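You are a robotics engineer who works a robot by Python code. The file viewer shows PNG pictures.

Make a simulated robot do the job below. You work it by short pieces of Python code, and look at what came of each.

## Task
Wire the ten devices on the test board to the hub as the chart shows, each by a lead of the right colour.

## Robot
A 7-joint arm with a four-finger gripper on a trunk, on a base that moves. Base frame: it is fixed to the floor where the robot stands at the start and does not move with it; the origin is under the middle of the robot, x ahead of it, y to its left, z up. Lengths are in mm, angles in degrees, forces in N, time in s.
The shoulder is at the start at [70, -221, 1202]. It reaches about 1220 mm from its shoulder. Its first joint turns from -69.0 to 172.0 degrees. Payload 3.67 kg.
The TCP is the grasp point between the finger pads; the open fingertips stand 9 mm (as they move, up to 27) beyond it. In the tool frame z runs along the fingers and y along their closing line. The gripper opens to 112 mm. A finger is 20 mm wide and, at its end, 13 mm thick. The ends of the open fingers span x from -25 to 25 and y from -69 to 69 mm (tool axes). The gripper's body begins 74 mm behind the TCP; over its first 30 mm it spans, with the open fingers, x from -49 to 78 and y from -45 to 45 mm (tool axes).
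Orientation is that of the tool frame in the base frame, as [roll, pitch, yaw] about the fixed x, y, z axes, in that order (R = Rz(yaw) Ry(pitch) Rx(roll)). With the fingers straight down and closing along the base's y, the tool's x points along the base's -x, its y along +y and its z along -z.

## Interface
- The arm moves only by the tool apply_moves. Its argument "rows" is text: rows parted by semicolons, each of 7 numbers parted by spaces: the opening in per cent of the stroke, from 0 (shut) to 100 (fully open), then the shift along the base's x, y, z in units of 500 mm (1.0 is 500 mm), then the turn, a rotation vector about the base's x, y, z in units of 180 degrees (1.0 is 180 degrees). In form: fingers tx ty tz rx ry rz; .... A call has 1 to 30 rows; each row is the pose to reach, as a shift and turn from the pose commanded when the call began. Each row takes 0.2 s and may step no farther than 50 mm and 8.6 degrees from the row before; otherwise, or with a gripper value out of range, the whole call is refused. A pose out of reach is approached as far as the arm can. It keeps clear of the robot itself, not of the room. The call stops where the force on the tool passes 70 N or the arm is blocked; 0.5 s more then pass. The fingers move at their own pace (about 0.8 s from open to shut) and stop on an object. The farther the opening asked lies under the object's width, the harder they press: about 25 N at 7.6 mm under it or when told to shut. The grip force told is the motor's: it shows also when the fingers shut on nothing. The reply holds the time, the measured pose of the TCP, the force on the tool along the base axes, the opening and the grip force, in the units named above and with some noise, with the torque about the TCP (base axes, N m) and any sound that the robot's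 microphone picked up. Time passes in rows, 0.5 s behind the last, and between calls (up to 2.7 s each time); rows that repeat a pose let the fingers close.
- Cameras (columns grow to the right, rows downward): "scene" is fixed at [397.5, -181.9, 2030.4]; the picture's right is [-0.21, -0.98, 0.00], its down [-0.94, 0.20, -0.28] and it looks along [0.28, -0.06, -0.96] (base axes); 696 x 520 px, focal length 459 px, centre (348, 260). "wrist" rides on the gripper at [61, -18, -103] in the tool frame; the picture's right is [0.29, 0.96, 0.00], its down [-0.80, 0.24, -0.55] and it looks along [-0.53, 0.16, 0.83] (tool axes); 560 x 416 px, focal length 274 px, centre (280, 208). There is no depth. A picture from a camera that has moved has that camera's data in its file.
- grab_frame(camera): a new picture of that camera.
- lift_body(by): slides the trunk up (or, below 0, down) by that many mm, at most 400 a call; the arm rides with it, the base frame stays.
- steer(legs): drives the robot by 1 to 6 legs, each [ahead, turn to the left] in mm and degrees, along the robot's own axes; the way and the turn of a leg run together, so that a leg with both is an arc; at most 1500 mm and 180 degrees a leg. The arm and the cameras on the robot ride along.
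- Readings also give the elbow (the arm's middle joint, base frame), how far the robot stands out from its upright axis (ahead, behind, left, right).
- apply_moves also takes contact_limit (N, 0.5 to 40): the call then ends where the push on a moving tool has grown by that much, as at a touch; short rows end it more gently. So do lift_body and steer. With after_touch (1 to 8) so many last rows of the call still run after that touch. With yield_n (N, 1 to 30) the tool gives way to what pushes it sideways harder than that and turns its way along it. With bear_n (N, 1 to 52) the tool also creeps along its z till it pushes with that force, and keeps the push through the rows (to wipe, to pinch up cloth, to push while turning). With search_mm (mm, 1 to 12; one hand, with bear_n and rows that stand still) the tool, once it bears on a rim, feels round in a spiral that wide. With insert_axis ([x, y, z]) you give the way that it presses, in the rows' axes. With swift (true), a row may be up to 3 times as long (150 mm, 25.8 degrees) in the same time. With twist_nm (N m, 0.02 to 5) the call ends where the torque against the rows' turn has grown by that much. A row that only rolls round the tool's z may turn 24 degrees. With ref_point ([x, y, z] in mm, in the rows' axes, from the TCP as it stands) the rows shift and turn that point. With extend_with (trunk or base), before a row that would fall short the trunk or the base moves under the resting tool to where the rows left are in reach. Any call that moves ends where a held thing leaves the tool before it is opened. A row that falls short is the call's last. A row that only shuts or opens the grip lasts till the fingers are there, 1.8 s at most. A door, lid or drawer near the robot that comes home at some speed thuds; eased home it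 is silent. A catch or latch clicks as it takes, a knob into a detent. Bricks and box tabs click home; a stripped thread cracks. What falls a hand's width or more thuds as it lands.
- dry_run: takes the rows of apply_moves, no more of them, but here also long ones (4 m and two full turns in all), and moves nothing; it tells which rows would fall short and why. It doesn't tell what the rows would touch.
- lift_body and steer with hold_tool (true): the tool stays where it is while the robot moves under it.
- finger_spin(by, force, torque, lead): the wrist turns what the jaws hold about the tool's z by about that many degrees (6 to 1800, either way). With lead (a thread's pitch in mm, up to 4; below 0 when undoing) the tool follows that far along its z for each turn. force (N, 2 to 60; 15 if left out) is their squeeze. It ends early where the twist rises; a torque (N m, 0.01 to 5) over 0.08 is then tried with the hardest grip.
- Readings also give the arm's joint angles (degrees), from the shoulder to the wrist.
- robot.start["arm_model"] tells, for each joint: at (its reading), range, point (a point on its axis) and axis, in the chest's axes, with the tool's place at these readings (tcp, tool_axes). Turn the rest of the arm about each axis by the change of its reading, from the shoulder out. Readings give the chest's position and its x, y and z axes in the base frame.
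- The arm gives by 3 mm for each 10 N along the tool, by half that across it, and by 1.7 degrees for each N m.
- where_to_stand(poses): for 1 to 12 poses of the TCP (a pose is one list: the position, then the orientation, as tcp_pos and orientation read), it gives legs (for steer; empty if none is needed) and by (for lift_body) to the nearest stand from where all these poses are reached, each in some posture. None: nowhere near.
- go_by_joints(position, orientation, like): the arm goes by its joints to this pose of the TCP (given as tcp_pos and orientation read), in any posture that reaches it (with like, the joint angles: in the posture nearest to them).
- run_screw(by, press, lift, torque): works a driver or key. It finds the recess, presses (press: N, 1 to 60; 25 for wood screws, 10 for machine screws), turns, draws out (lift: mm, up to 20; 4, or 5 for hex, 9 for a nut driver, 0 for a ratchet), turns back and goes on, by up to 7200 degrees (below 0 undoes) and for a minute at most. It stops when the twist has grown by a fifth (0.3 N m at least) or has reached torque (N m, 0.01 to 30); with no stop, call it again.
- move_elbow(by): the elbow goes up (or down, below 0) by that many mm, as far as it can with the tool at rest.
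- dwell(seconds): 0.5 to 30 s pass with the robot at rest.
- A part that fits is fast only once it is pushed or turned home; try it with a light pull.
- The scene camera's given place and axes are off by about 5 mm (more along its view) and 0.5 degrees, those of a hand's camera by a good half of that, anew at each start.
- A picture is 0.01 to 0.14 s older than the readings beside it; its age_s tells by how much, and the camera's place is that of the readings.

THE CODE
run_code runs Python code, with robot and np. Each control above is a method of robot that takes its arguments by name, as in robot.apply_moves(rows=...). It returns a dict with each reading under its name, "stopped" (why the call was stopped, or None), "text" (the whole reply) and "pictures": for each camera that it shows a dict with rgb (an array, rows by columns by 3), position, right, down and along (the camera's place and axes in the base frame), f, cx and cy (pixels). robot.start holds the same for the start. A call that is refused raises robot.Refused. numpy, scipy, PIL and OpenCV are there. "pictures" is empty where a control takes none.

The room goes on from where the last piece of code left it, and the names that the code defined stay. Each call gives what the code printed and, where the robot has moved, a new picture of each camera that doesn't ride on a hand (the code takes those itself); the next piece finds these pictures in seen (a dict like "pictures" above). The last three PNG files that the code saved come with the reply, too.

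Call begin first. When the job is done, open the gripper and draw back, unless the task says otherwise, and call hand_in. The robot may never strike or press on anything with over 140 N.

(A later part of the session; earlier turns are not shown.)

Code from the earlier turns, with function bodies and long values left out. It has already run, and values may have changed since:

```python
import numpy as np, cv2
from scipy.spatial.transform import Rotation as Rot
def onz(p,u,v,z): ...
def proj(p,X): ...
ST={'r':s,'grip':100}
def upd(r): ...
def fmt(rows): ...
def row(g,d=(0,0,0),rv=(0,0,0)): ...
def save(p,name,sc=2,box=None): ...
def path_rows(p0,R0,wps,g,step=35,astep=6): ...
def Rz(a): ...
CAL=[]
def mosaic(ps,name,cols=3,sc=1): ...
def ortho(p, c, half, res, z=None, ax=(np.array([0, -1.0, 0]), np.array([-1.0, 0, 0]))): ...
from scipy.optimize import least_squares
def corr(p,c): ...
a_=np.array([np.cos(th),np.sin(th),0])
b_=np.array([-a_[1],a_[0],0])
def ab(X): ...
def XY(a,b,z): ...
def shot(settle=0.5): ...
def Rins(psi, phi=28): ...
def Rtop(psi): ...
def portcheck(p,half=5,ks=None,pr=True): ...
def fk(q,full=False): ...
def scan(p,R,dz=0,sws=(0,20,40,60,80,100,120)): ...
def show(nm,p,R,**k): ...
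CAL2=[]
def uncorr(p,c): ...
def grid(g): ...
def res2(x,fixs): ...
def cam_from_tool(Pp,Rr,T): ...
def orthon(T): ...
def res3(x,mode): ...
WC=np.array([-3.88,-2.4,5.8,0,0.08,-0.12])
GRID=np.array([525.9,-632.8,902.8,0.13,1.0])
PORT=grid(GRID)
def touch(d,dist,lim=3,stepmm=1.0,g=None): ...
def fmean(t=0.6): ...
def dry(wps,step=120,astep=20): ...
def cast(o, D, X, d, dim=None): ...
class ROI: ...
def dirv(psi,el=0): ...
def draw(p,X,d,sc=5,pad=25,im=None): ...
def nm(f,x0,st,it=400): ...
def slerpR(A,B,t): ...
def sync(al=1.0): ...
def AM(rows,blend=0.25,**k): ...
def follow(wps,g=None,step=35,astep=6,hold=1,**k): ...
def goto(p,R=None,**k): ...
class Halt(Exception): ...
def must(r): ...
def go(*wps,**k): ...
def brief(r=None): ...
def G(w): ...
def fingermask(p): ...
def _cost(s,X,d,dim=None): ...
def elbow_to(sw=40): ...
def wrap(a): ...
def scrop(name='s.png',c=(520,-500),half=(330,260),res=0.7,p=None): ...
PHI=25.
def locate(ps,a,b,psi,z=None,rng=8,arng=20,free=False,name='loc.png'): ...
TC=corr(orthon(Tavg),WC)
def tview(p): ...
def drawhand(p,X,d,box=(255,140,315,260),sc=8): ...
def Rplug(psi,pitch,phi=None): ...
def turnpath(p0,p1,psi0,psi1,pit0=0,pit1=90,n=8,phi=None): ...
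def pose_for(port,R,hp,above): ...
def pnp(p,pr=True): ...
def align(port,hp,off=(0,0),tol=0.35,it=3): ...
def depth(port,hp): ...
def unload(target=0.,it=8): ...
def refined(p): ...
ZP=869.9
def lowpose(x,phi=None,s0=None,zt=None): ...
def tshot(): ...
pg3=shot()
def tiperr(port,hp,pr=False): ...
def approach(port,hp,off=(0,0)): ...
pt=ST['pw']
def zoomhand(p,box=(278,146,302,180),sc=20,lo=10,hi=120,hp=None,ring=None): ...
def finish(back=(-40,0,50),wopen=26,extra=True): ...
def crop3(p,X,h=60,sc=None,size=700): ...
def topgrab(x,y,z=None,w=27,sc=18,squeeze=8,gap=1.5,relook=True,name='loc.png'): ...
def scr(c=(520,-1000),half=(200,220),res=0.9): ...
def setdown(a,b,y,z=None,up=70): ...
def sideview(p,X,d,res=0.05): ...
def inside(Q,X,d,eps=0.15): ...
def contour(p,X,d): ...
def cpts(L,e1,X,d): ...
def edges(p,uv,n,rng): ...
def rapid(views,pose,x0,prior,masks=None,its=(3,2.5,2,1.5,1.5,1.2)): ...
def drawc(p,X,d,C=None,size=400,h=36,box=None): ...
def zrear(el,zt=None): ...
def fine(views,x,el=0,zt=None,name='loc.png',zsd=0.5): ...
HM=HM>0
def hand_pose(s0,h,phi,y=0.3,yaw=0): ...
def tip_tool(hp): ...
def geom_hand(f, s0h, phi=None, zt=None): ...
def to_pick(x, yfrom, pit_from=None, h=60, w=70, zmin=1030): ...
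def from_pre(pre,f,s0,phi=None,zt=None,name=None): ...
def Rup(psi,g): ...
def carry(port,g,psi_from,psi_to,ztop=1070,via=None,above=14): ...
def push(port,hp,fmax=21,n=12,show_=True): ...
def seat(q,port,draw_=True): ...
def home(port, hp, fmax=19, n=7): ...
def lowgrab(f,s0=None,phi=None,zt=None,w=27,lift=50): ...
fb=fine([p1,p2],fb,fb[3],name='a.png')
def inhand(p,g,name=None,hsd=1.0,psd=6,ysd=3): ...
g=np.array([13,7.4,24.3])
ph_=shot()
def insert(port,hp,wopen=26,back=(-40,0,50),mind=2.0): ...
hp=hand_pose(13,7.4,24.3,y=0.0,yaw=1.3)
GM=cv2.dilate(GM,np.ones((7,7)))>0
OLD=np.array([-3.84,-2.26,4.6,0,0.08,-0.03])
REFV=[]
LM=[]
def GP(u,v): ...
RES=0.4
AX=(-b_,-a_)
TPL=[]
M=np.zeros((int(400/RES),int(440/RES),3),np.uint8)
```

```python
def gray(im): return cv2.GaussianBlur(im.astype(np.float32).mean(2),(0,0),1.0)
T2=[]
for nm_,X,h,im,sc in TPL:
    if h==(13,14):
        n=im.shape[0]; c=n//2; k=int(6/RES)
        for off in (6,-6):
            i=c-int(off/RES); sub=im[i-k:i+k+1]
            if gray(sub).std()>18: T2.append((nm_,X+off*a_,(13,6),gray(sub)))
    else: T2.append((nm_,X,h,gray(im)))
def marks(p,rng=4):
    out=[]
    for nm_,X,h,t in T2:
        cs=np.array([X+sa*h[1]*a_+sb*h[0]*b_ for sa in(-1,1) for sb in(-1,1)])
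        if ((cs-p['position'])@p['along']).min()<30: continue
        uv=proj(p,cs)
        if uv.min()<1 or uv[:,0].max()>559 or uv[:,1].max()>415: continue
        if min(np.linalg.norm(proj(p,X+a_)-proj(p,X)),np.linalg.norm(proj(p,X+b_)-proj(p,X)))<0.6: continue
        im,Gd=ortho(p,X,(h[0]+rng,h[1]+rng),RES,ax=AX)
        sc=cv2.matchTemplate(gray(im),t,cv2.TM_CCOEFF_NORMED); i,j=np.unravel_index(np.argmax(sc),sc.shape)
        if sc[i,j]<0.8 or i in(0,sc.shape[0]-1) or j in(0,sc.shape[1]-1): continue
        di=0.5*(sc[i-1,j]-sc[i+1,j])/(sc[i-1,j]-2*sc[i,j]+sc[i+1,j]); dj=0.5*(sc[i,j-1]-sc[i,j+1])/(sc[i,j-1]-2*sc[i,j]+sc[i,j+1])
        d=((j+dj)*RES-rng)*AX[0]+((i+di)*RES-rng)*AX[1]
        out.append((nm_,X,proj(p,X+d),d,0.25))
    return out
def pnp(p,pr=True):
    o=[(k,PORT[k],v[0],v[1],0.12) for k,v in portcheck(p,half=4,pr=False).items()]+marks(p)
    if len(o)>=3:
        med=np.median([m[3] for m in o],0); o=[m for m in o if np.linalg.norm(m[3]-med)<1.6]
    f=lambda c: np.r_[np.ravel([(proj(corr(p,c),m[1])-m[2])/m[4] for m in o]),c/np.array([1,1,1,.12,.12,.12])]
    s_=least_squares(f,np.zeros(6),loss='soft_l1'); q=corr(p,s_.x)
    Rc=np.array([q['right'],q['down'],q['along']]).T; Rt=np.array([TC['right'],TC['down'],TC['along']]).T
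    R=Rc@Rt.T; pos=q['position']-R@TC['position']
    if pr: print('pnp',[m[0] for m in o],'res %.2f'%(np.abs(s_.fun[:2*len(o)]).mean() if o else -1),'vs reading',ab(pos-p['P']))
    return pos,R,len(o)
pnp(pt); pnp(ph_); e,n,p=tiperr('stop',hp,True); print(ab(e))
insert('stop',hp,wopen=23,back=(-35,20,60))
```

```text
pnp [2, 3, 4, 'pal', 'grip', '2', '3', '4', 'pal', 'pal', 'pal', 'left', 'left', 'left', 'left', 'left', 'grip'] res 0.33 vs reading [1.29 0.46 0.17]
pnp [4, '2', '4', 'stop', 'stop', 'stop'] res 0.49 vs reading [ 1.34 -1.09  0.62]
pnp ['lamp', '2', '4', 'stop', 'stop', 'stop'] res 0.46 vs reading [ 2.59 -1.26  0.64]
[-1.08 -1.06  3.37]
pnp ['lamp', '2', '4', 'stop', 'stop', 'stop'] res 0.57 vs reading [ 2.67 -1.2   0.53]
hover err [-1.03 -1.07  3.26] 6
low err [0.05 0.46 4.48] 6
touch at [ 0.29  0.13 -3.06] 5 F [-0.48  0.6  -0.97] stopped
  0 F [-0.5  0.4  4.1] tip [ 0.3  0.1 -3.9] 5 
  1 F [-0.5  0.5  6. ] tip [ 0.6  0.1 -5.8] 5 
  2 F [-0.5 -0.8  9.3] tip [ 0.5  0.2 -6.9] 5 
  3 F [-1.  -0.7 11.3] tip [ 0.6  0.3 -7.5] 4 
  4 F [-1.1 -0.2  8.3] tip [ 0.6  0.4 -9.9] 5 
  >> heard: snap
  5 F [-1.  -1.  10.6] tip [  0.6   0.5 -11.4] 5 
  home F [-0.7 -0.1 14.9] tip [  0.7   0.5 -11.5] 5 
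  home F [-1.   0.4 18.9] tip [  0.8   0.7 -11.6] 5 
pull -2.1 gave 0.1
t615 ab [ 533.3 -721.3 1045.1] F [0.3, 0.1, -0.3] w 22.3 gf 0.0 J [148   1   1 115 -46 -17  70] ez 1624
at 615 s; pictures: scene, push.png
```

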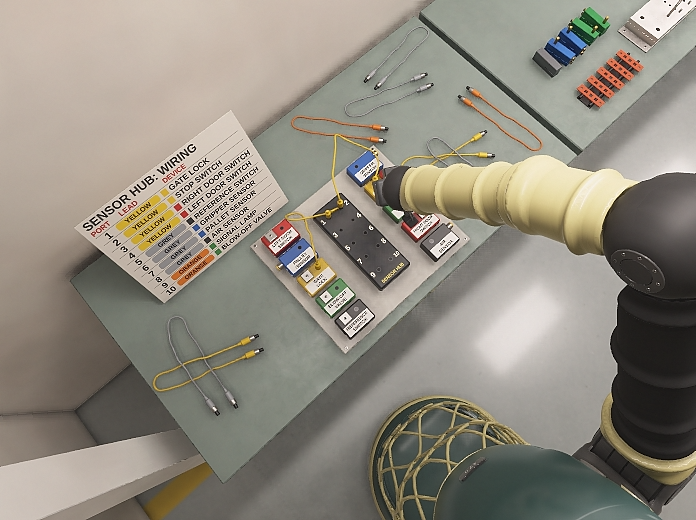

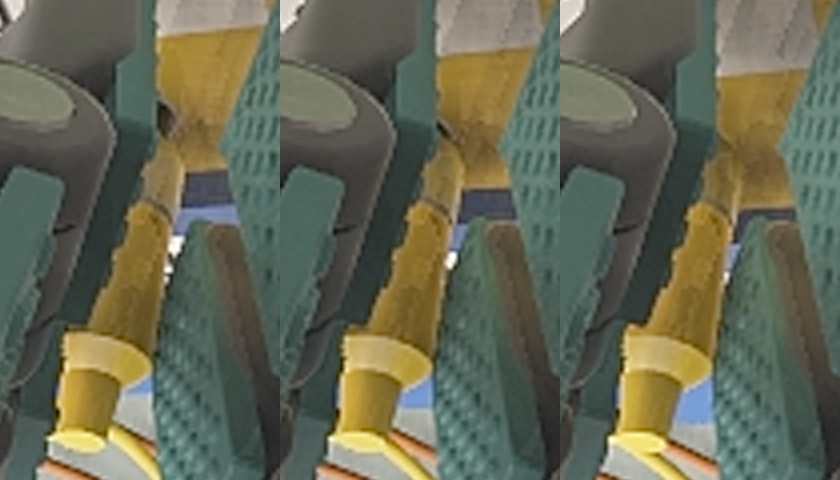

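```python
go((XY(520,-800,1120),Rins(0,-10)),g=100); pb=shot(); save(pb,'a.png',2)
go((XY(480,-1050,1020),Rins(0,-15)),g=100); elbow_to(30)
p1=tshot(); save(p1,'b.png',2)
```

```text
swivel 37 -> 37
at 620 s; pictures: scene, a.png, b.png
```

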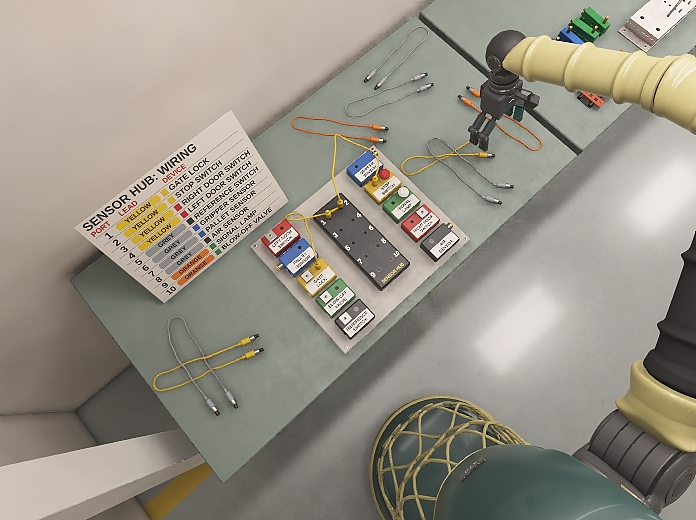

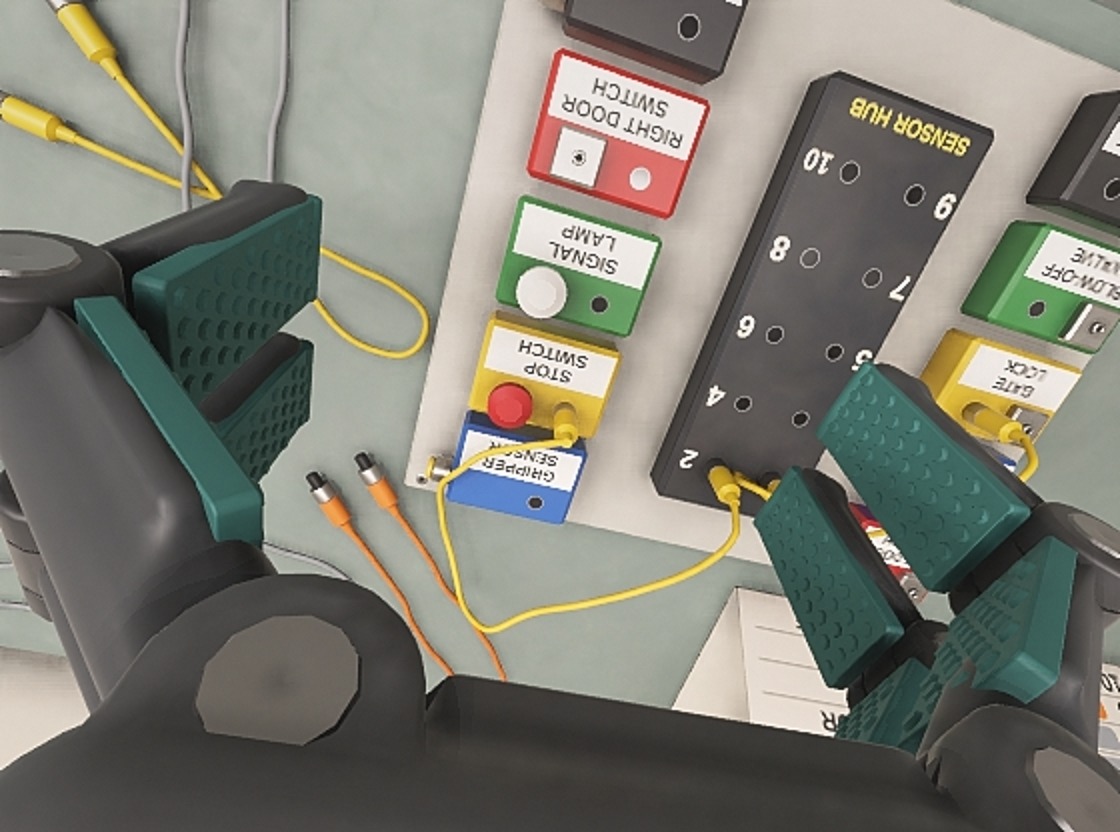

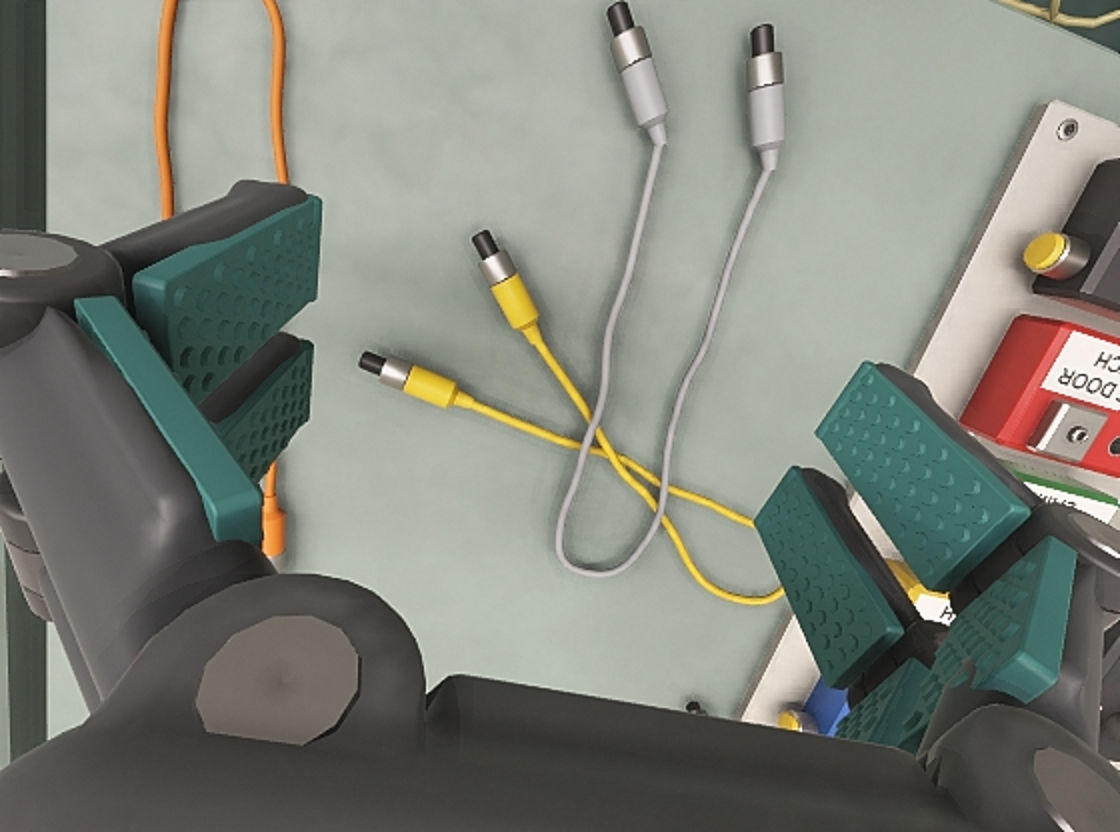

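```python
xa=locate(p1,530,-1085,-92,name=None)
xa,y=topgrab(xa,xa[2],relook=False)
R=ST['cR']; ims=[]
for (a,b,z) in ((640,-1090,960),(680,-1080,1080),(660,-1070,1200),(600,-1060,1300),(560,-1040,1385)):
    go((XY(a,b,z),R),step=9); ims.append(scr((540,-1010),(170,200),0.95))
brief(); mosaic(ims,'a.png',5,1); save(shot(),'b.png',1.5)
```

```text
plug a,b,psi [  536.  -1080.8   -99.3] z 869.9 el 0 cost 0.24
t629 ab [  531.8 -1096.2   889. ] F [0.0, -0.8, -0.8] w 14.9 gf 18.5 J [128  35  -6  80 -22 -44  80] ez 1436 
t646 ab [  558.6 -1039.5  1385.4] F [-0.1, -0.3, -0.9] w 14.9 gf 18.5 J [151  24  -4  61 -19 -87  82] ez 1598
at 649 s; pictures: scene, a.png, b.png
```

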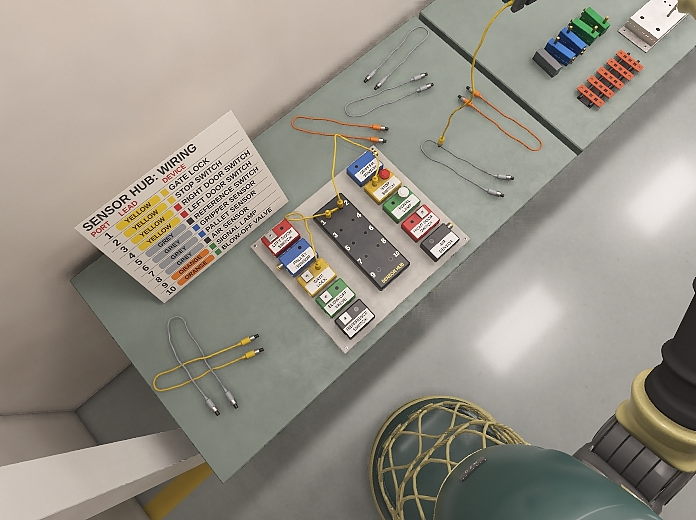

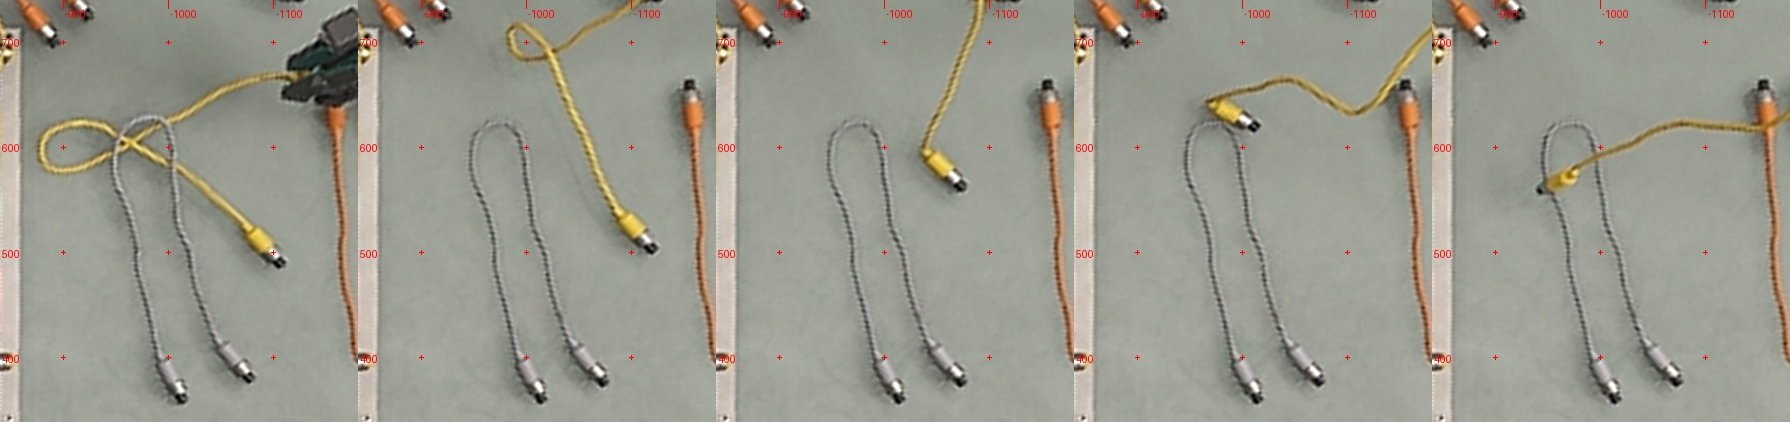

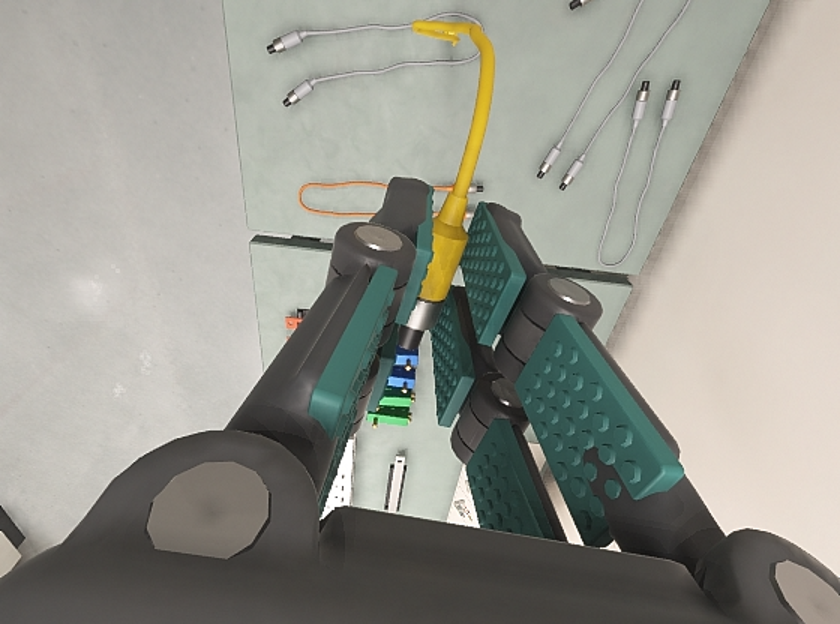

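```python
R=Rtop(20)
go((XY(560,-1000,1395),Rtop(-50)),(XY(560,-900,1395),R),step=10,astep=4); upd(robot.dwell(seconds=3))
go((XY(560,-880,1345),R),(XY(520,-885,1270),R),step=8); ims=[scr()]
go((XY(540,-940,1170),R),(XY(620,-990,1040),R),(XY(690,-990,940),R),step=15)
setdown(690,-990,20)
go((XY(645,-990,1000),Rtop(20)),g=100)
p1=tshot(); ims.append(scr()); mosaic(ims,'a.png',2,1.3); xa=locate(p1,673,-998,25,name=None); fa=fine(p1,xa,name='b.png')
```

```text
STOPPED stopped in row 7: the force on the tool changed by as much as was asked; the commanded pose now lies on the row's line, as far along as the tool got
t677 ab [ 689.5 -990.8  889.9] F [-0.4, -0.5, 0.6] w 14.9 gf 18.5 J [111  34  25  60 -42 -60 -22] ez 1330 stopped in row 7: the force on the tool changed by as much as was asked; the commanded pose now lies on the row's line, as far along as the tool got
plug a,b,psi [ 673.3 -996.    20.3] z 869.9 el 0 cost 0.2
fine a,b,psi,el,z [ 673.  -996.    20.1   -2.1  871.2] dz -0.0 res 0.09
at 681 s; pictures: scene, a.png, b.png
```

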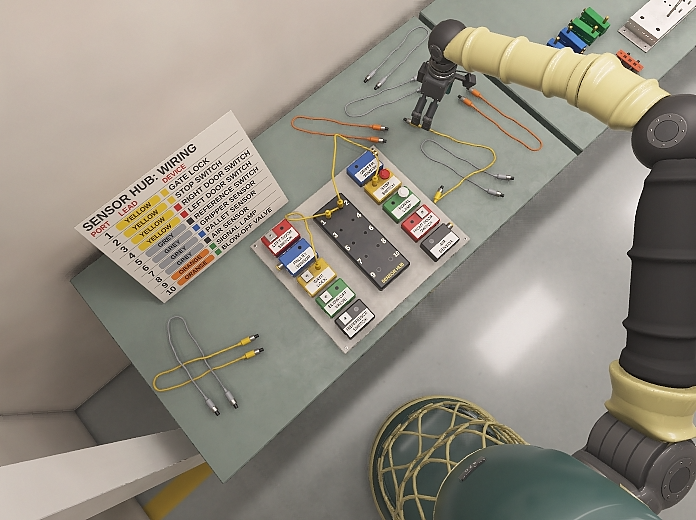

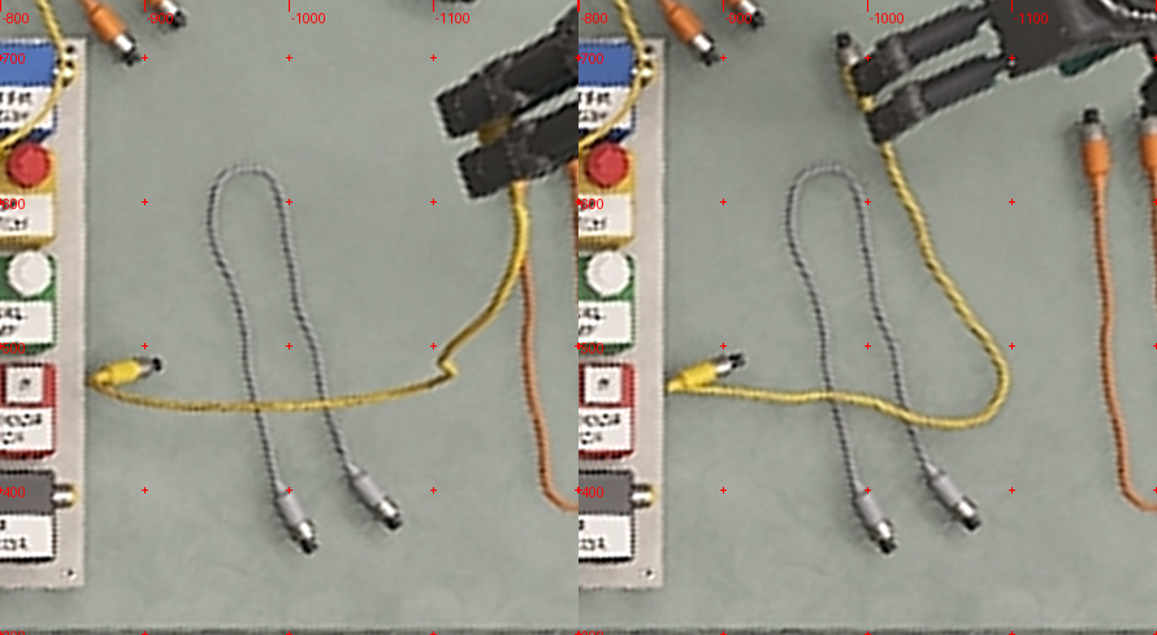

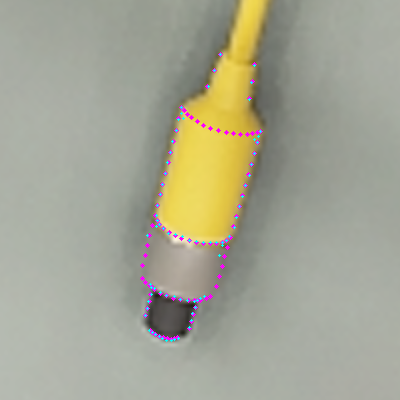

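```python
def fuse(g,y):
    # blend the pose from the picture before closing with the in-hand fit; both read about 2.3 deg low
    a=np.array([g[0]-0.5,g[1]-0.9,g[2]+2.0]) if g[2]>20.5 else np.array([g[0],g[1]-0.5,g[2]+1.2])
    b=np.array([y[0],y[1],y[2]+2.3])
    m=0.5*a+0.5*b; out=np.r_[m,y[3]+0.2,0.8*(y[4]-0.8)]
    print('use',np.round(out,1)); return out
def carry(port,g,psi_from,psi_to,ztop=1070,via=None,above=14):
    hp=hand_pose(*g); Ri=Rup(psi_to,g)
    ph=pose_for(port,Ri,hp,above)
    p0=ST['cp'].copy(); p0[2]=ztop-30
    p1=ph.copy(); p1[2]=ztop
    if via is not None: p1=XY(via[0],via[1],ztop)
    go((p0,ST['cR']),*turnpath(p0,p1,psi_from,psi_to,0,90-(PHI-g[2])),step=22,astep=5)
    go((ph+[0,0,45],Ri),step=15)
    must(goto(ph,Ri,step=6,contact_limit=4)); brief()
    return hp
to_pick(fa,20)
p2=tshot(); fa=fine([p1,p2],fa,fa[3],name=None)
g0,y=lowgrab(fa); g=fuse(g0,y)
hp=carry(3,g,fa[2],180,via=(510,-620))
ph_=shot(); y=inhand(ph_,g); save(ph_,'a.png',2)
```

```text
t692 ab [ 672.6 -999.6  954.4] F [0.6, 0.5, 0.1] w 70.4 gf 0.1 J [112  66  42  88  23  -7  74] ez 1262 
fine a,b,psi,el,z [ 668.8 -996.5   19.9   -2.3  871.2] dz -0.2 res 0.11
touch -0.2 stopped in row 12: t pos err [-1.86  2.42 -0.18]
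fine a,b,psi,el,z [ 670.7 -998.9   19.8   -1.6  870.7] dz -0.2 res 0.17
from pre [10.4  8.  23.4] yaw off -0.1 side -2.9
t699 ab [ 666.7 -994.5  894.4] F [0.1, 0.1, -0.4] w 15.0 gf 25.1 J [96 68 57 87 25 -5 67] ez 1203 
geom [10.4  8.  23.4] seen [ 9.8  7.4 22.6 -0.2  0.4] tip lat diff -1.1 y -0.1 res 0.18
use [ 9.8  7.3 25.2  0.  -0.3]
t717 ab [ 549.9 -611.9  965.4] F [0.1, -0.1, -0.7] w 15.0 gf 24.5 J [141  -4   5 115 -46  -2  49] ez 1580 
geom [ 9.8  7.3 25.2] seen [ 9.2  7.1 23.9 -0.1  0.7] tip lat diff -1.0 y 0.1 res 0.23
at 718 s; pictures: scene, pre.png, hand.png, a.png
```

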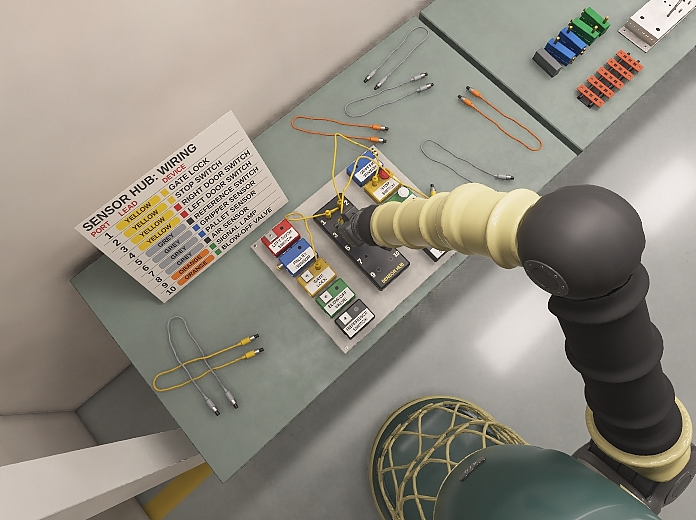

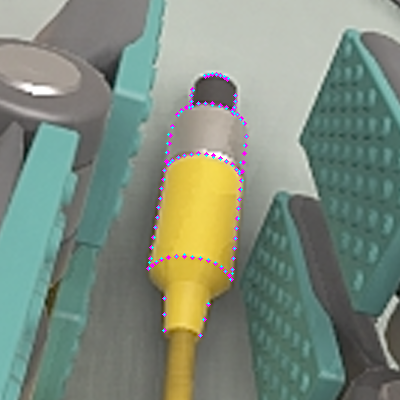

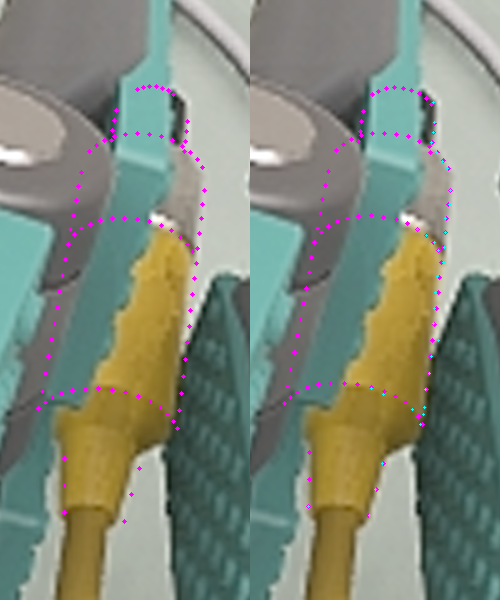

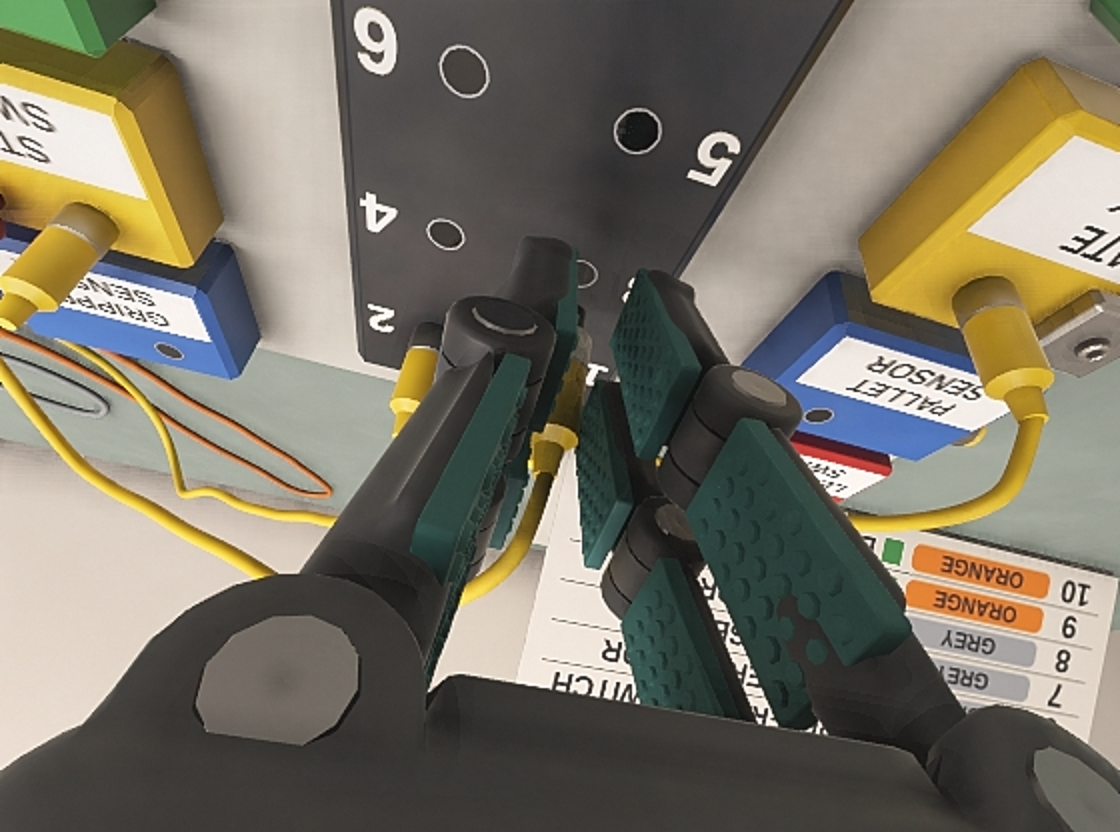

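```python
if insert(3,hp):
    go((XY(480,-720,1100),Rins(0,0)),(XY(460,-880,1020),Rtop(0)),g=100)
    p1=tshot(); save(p1,'a.png',2)
```

```text
pnp [4, 5, 6, 'grip', '1', '2', '4', '5', 'gate', 'pal', 'pal', 'stop', 'grip', 'grip'] res 0.17 vs reading [ 1.34  0.35 -0.88]
hover err [ 0.19 -0.86 15.23] 14
low err [ 1.23 -0.27  4.98] 15
touch at [-0.15 -0.16 -1.81] 16 F [ 0.17 -0.4  -0.47] stopped
ON THE RIM?
at 724 s; pictures: scene, rim.png
```

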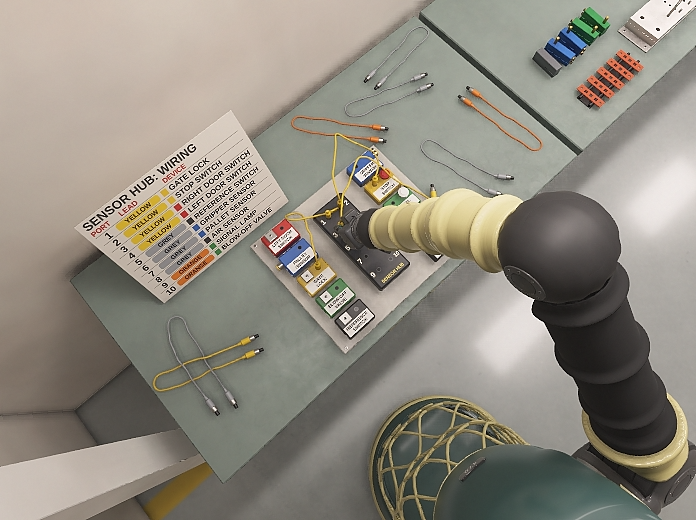

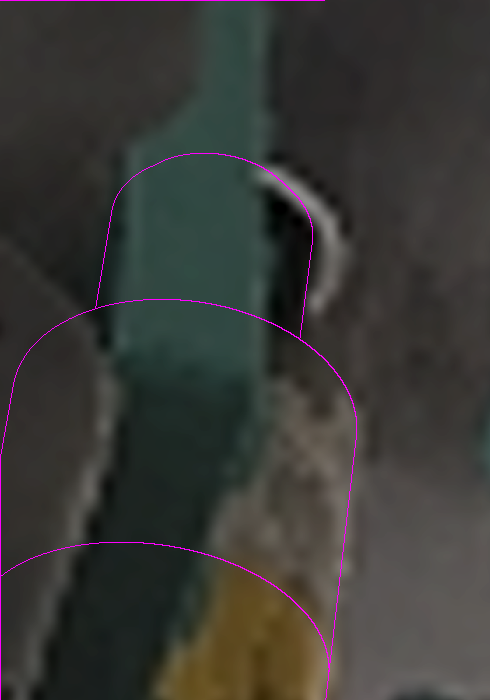

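```python
def nudge(port,hp,st=2.5):
    r=AM([row(0,(0,0,-st*(k+1)/3)) for k in range(3)]+[row(0,(0,0,-st))]*2,blend=0)
    d,nn,p=depth(port,hp); F=ab(np.array(r['mean force'])); print('nudge F',np.round(F,1),'tip',np.round(d,1),nn); ST['pw']=p
    return d,F
d,F=nudge(3,hp); y=inhand(ST['pw'],g)
if d[2]<-2.3:
    d,F=nudge(3,hp,2); y=inhand(ST['pw'],g)
save(zoomhand(ST['pw'],box=(270,140,305,190),sc=14,lo=0,hi=200,hp=hp),'rim.png',1)
```

```text
nudge F [-0.4 -1.1  3. ] tip [ 0.3 -0.  -2.8] 13
geom [ 9.8  7.3 25.2] seen [ 8.7  7.  25.8 -0.1  0.5] tip lat diff 0.1 y -0.1 res 0.15
nudge F [ 0.1 -1.4  2.9] tip [ 0.2 -0.  -4.3] 15
geom [ 9.8  7.3 25.2] seen [ 9.2  7.  24.  -0.1  0.8] tip lat diff -1.1 y 0.1 res 0.15
at 726 s; pictures: scene, rim.png
```

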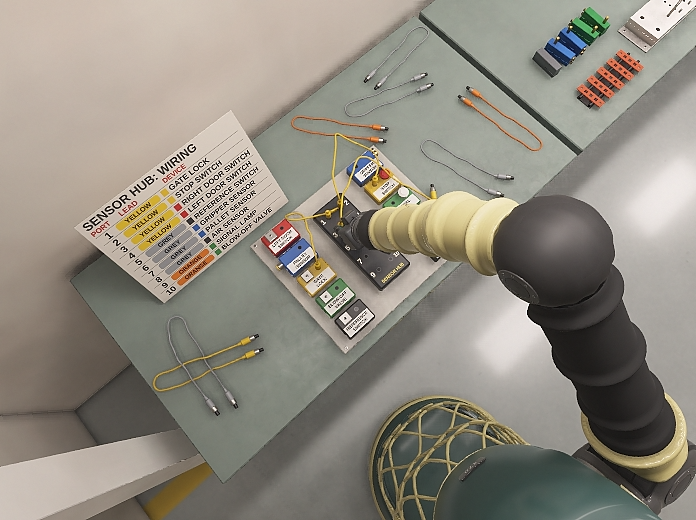

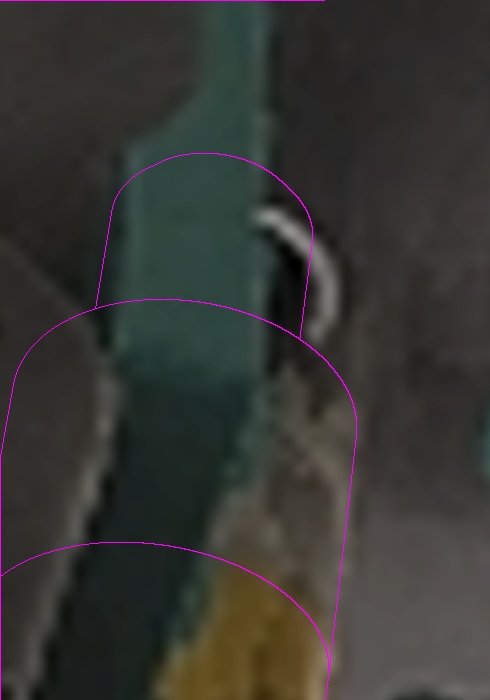

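```python
def insert(port,hp,wopen=26,back=(-40,0,50),skip=False):
    if not skip:
        e=approach(port,hp)
        if e[2]>-2.2:
            ok=False
            if e[2]<-1.0:
                d,F=nudge(port,hp)
                if d[2]<e[2]-0.6 and F[2]<5.5:
                    d2,F=nudge(port,hp,2); ok=d2[2]<d[2]-0.6 and F[2]<6.5
            if not ok:
                unload(0,2)
                save(zoomhand(ST['pw'],box=(270,140,305,190),sc=14,lo=0,hi=200,hp=hp),'rim.png',1); print('ON THE RIM?'); return False
    if not push(port,hp,show_=False): print('no snap'); return False
    home(port,hp,fmax=16,n=5)
    finish(back,wopen,extra=False); return True
if insert(3,hp,skip=True):
    go((XY(480,-720,1100),Rins(0,0)),(XY(460,-880,1020),Rtop(0)),g=100)
    p1=tshot(); save(p1,'a.png',2)
```

```text
0 F [ 0.7 -2.3  7.8] tip [ 0.2  0.1 -5.7] 12 
  1 F [-1.7 -0.8 10.9] tip [ 0.8  0.3 -6.7] 16 
  >> heard: snap
  2 F [ 1.2 -2.6  9.3] tip [ 0.7  0.4 -9.7] 14 
  home F [-1.2 -1.3  9.7] tip [  0.8   0.4 -10.9] 13 
  home F [-2.2 -1.2 14.2] tip [  0.8   0.3 -11. ] 14 
  home F [-0.6 -1.5 15. ] tip [  0.5   0.2 -11.8] 11 
  home F [-0.5 -2.3 15.8] tip [  0.1   0.1 -13.6] 11 
  home F [-1.7 -0.8 17.3] tip [  0.5   0.  -15.3] 15 
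pull -4.6 gave 0.4
t750 ab [ 488.8 -614.5 1030.7] F [0.0, 0.1, 0.2] w 25.6 gf 0.1 J [151  -2   7 123 -43  -4  47] ez 1638
at 753 s; pictures: scene, a.png
```

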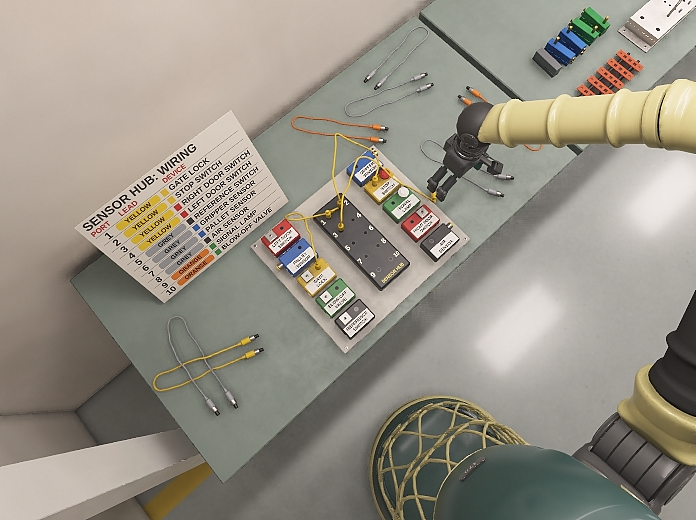

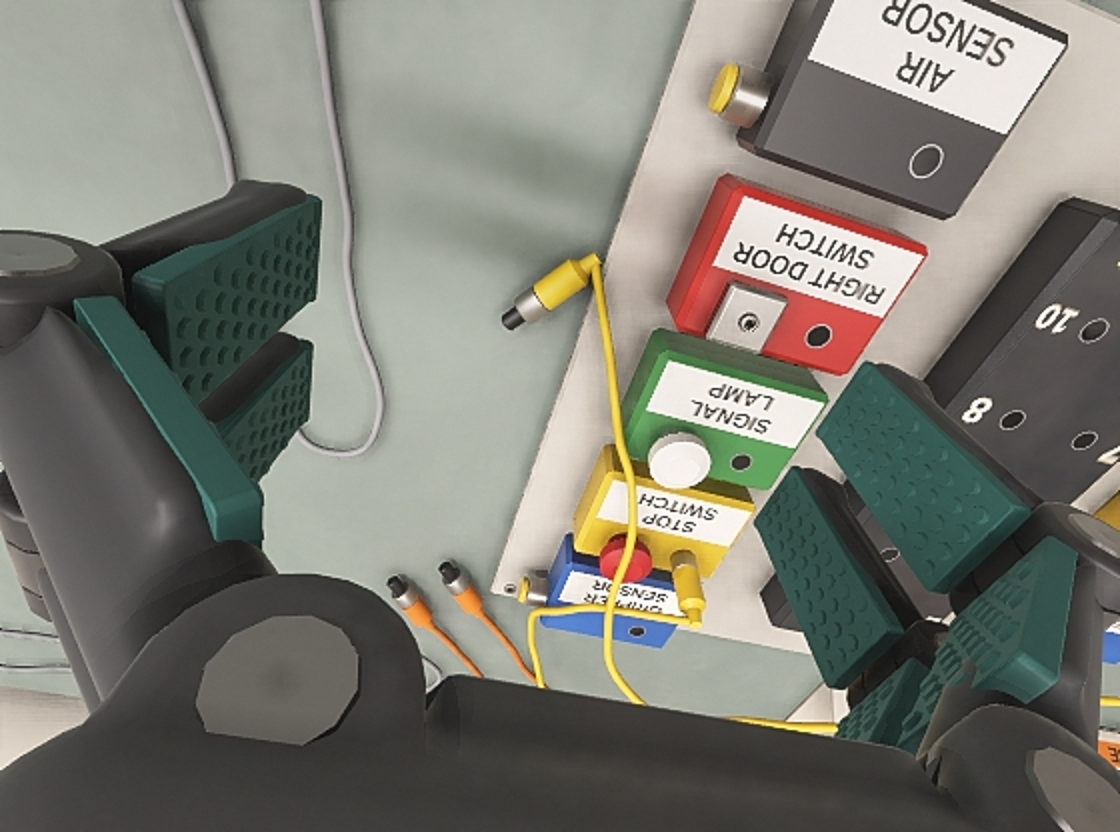

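```python
def home(port,hp,fmax=16,n=5):
    last=None
    for i in range(n):
        st=2.0
        r=AM([row(0,(0,0,-st*(k+1)/3)) for k in range(3)]+[row(0,(0,0,-st))]*2,blend=0)
        d,nn,p=depth(port,hp); F=ab(np.array(r['mean force']))
        print('  home F',np.round(F,1),'tip',np.round(d,1),nn,r['stopped'] or '')
        if r['stopped'] or F[2]>fmax or (last is not None and last-d[2]<0.3 and F[2]>12.5) or d[2]<-13.5: break
        last=d[2]
    ST['pw']=p
def px(p,u,v,z=None,sc=2): return np.round(ab(onz(p,u/sc,v/sc,ZP if z is None else z)),1)
A=px(p1,580,270);B=px(p1,508,322);print(A,B)
psi=np.degrees(np.arctan2(B[1]-A[1],B[0]-A[0]))
xb=locate(p1,A[0],A[1],psi,name=None)
go((XY(520,-905,985),Rtop(-75)),g=100); p2=tshot()
fb=fine([p1,p2],xb,name='a.png'); save(p2,'b.png',2)
```

```text
[ 478.6 -868.5  869.9] [ 513.5 -894.2  869.9]
plug a,b,psi [ 477.6 -867.2  -36.8] z 869.9 el 0 cost 0.31
fine a,b,psi,el,z [ 477.4 -866.3  -36.4   -1.8  868.8] dz -2.2 res 0.12
at 757 s; pictures: scene, a.png, b.png
```

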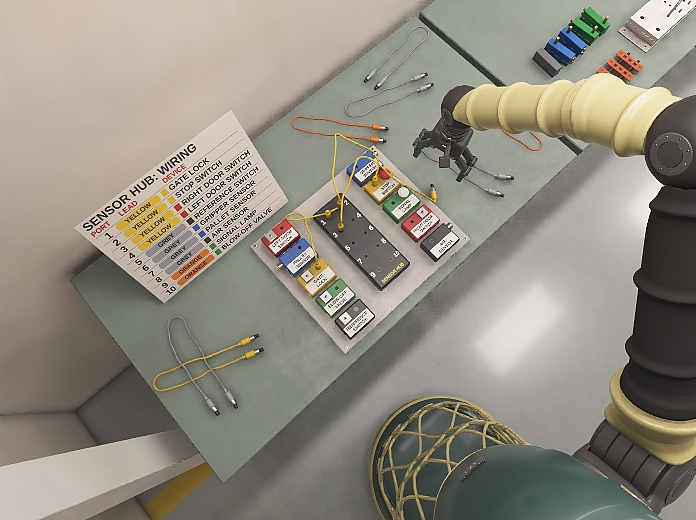

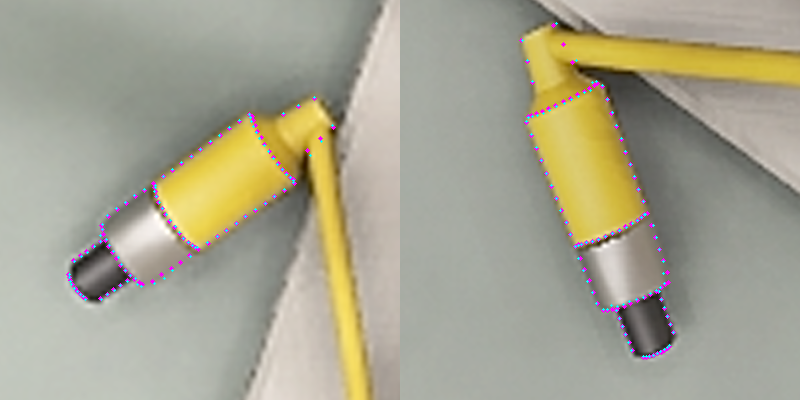

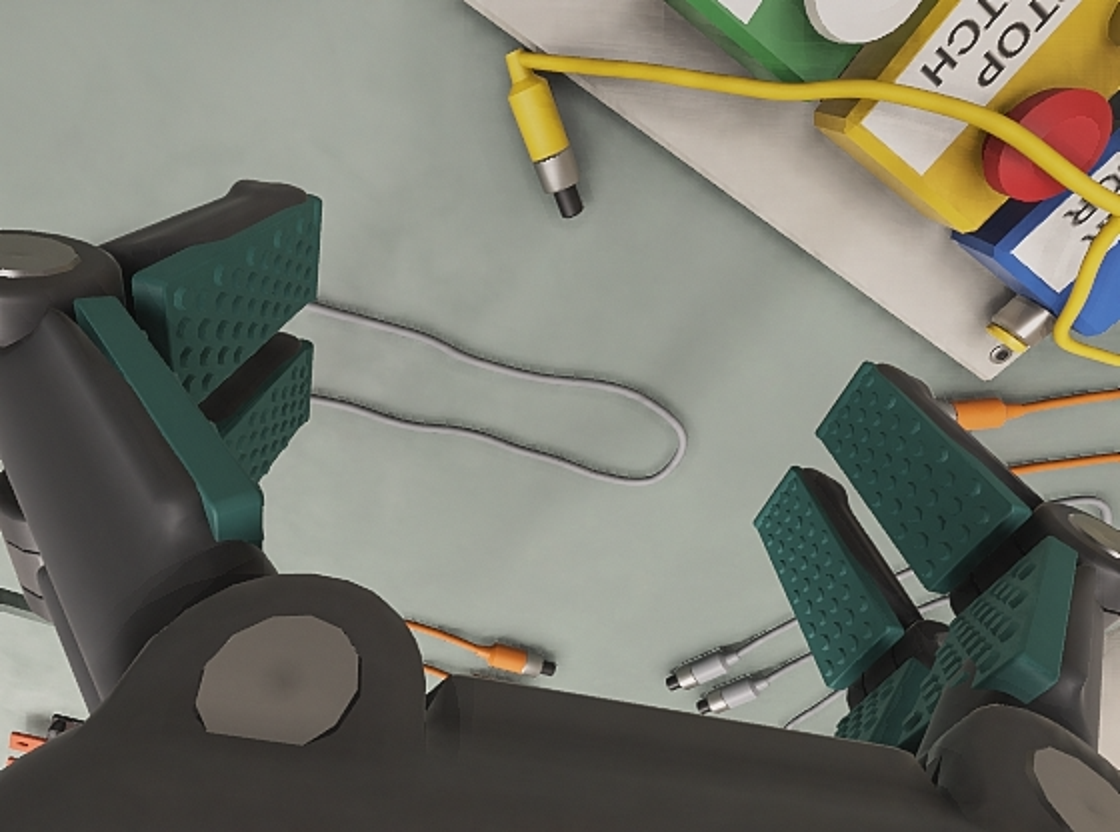

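```python
def restage(x,y,sc,tgt,dpsi,lift=25,w=27,n=8):
    # x: plug (rear a,b,psi); y: tool yaw; tgt: new rear (a,b); dpsi: turn
    x,y=topgrab(x[:3],y,relook=False,sc=sc,w=w)
    zt=ST['cp'][2]+lift; go((ST['cp']+[0,0,lift],ST['cR']),step=10)
    j0=XY(x[0],x[1],zt)-9*dirv(x[2]); j1=XY(tgt[0],tgt[1],zt)-9*dirv(x[2]+dpsi)
    wps=[(j0+(j1-j0)*t+(sc+9)*dirv(x[2]+dpsi*t),Rtop(y+dpsi*t)) for t in np.linspace(0,1,n+1)[1:]]
    go(*wps,astep=5,step=15)
    A=ab(wps[-1][0]); setdown(A[0],A[1],y+dpsi)
    return np.array([tgt[0],tgt[1],x[2]+dpsi]),y+dpsi
go((XY(515,-900,1000),Rtop(0)),(XY(515,-900,1000),Rtop(70)),(XY(515,-900,980),Rtop(143.5)),g=G(22))
xt,y=restage(np.array([477.5,-867,-36.5]),143.5,50,(490,-945),-210,w=22)
go((XY(485,-960,990),Rtop(y)),g=100)
p1=tshot(); save(p1,'a.png',2); xb=locate(p1,*xt,name=None); fb=fine(p1,xb,name='b.png')
```

```text
Traceback (most recent call last):
  File "code81", line 11, in <module>
    go((XY(515,-900,1000),Rtop(0)),(XY(515,-900,1000),Rtop(70)),(XY(515,-900,980),Rtop(143.5)),g=G(22))
    ~~^^^^^^^^^^^^^^^^^^^^^^^^^^^^^^^^^^^^^^^^^^^^^^^^^^^^^^^^^^^^^^^^^^^^^^^^^^^^^^^^^^^^^^^^^^^^^^^^^
  File "code24", line 39, in go
    if 'every row is in reach' not in t: raise Halt(t)
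                                         ^^^^^^^^^^^^^
Halt: would fall short: row 10, 11 (row 10: joint 2, 7 at its end (1 is at the shoulder); short by 2.0 mm and 12.0 degrees; another posture of the arm reaches the last pose; with extend_with the robot looks for a place from which the rows are in reach)
at 757 s; pictures: scene
```

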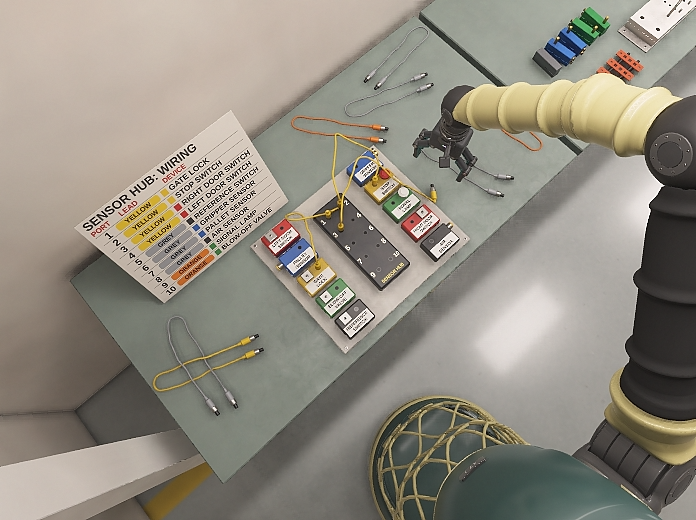

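```python
brief(); elbow_to(50); brief()
for y in (100,120,143.5):
    print(y,dry([(XY(515,-900,1000),Rtop(0)),(XY(515,-900,1000),Rtop(70)),(XY(515,-900,980),Rtop(y))])[:120])
show('top',XY(515,-900,890),Rtop(143.5),sws=(0,30,50,70))
```

```text
t757 ab [ 519.8 -904.3  986.1] F [-0.2, 0.4, -0.1] w 111.9 gf 0.1 J [140  20  -6  98 -16 -40  67] ez 1552 
swivel 11 -> 50
t759 ab [ 520.  -904.8  986.3] F [0.5, 0.2, 0.6] w 111.9 gf 0.1 J [135  48  24  98 -62 -60  98] ez 1433 
100 every row is in reach
120 every row is in reach
143.5 would fall short: row 10, 11 (row 10: joint 2, 7 at its end (1 is at the shoulder); short by 2.0 mm and 12.0 degrees; an
top
    0 [ 131   14  -11   98    0  -31 -164] margin 7 ez 1502 
    30 [ 131   35    9   98  -49  -41 -128] margin 38 ez 1455 
    50 [ 125   49   27   98  -69  -55 -117] margin 44 ez 1377 
    70 [ 109   60   54   98  -83  -70 -113] margin 45 ez 1272
at 759 s; pictures: scene
```

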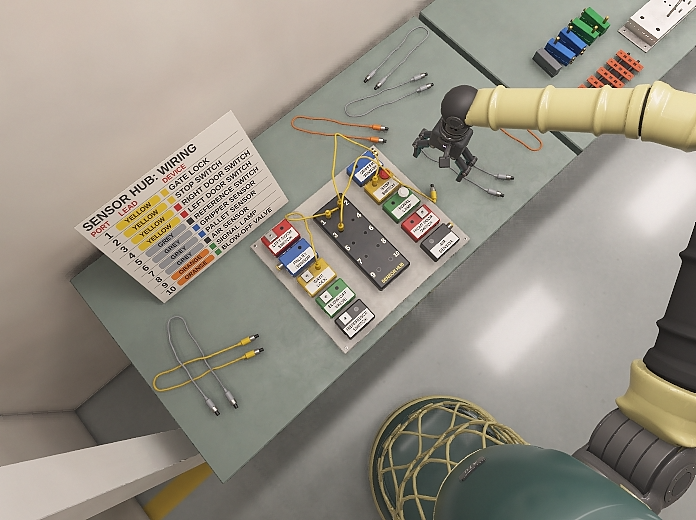

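```python
def cont_rows(poses,p0,R0,g):
    rows=[];prev=np.zeros(3)
    for p,R in poses:
        rv=Rot.from_matrix(R@R0.T).as_rotvec(degrees=True); n=np.linalg.norm(rv)
        if n>1e-6:
            alt=rv*(1-360/n)
            if np.linalg.norm(alt-prev)<np.linalg.norm(rv-prev): rv=alt
        prev=rv; rows.append(row(g,p-p0,rv))
    return rows
def dry(wps,step=120,astep=20):
    p0,R0=ST['cp'],ST['cR']
    poses=path_rows(p0,R0,wps,0,step,astep)
    while len(poses)>30:
        step*=1.3;astep*=1.3;poses=path_rows(p0,R0,wps,0,step,astep)
    return robot.dry_run(rows=fmt(cont_rows(poses,p0,R0,ST['grip'])))['text']
go((XY(515,-900,1000),Rtop(0)),(XY(515,-900,1000),Rtop(70)),(XY(515,-900,980),Rtop(143.5)),g=G(22))
xt,y=restage(np.array([477.5,-867,-36.5]),143.5,50,(490,-945),-210,w=22)
go((XY(485,-960,990),Rtop(y)),g=100)
p1=tshot(); save(p1,'a.png',2); xb=locate(p1,*xt,name=None); fb=fine(p1,xb,name='b.png')
```

```text
t774 ab [ 518.  -897.7  888. ] F [0.0, -0.2, -1.2] w 14.8 gf 19.8 J [ 115   56   44   98  -79  -65 -113] ez 1306 
t788 ab [ 469.4 -899.5  889.3] F [-0.1, 0.0, 0.0] w 14.3 gf 19.9 J [125  57  32 105 -77 -60  98] ez 1345 
plug a,b,psi [ 490.3 -942.8 -243.2] z 869.9 el 0 cost 0.22
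fine a,b,psi,el,z [ 490.1 -942.8 -243.5    0.2  869.9] dz 0.0 res 0.21
at 792 s; pictures: scene, a.png, b.png
```

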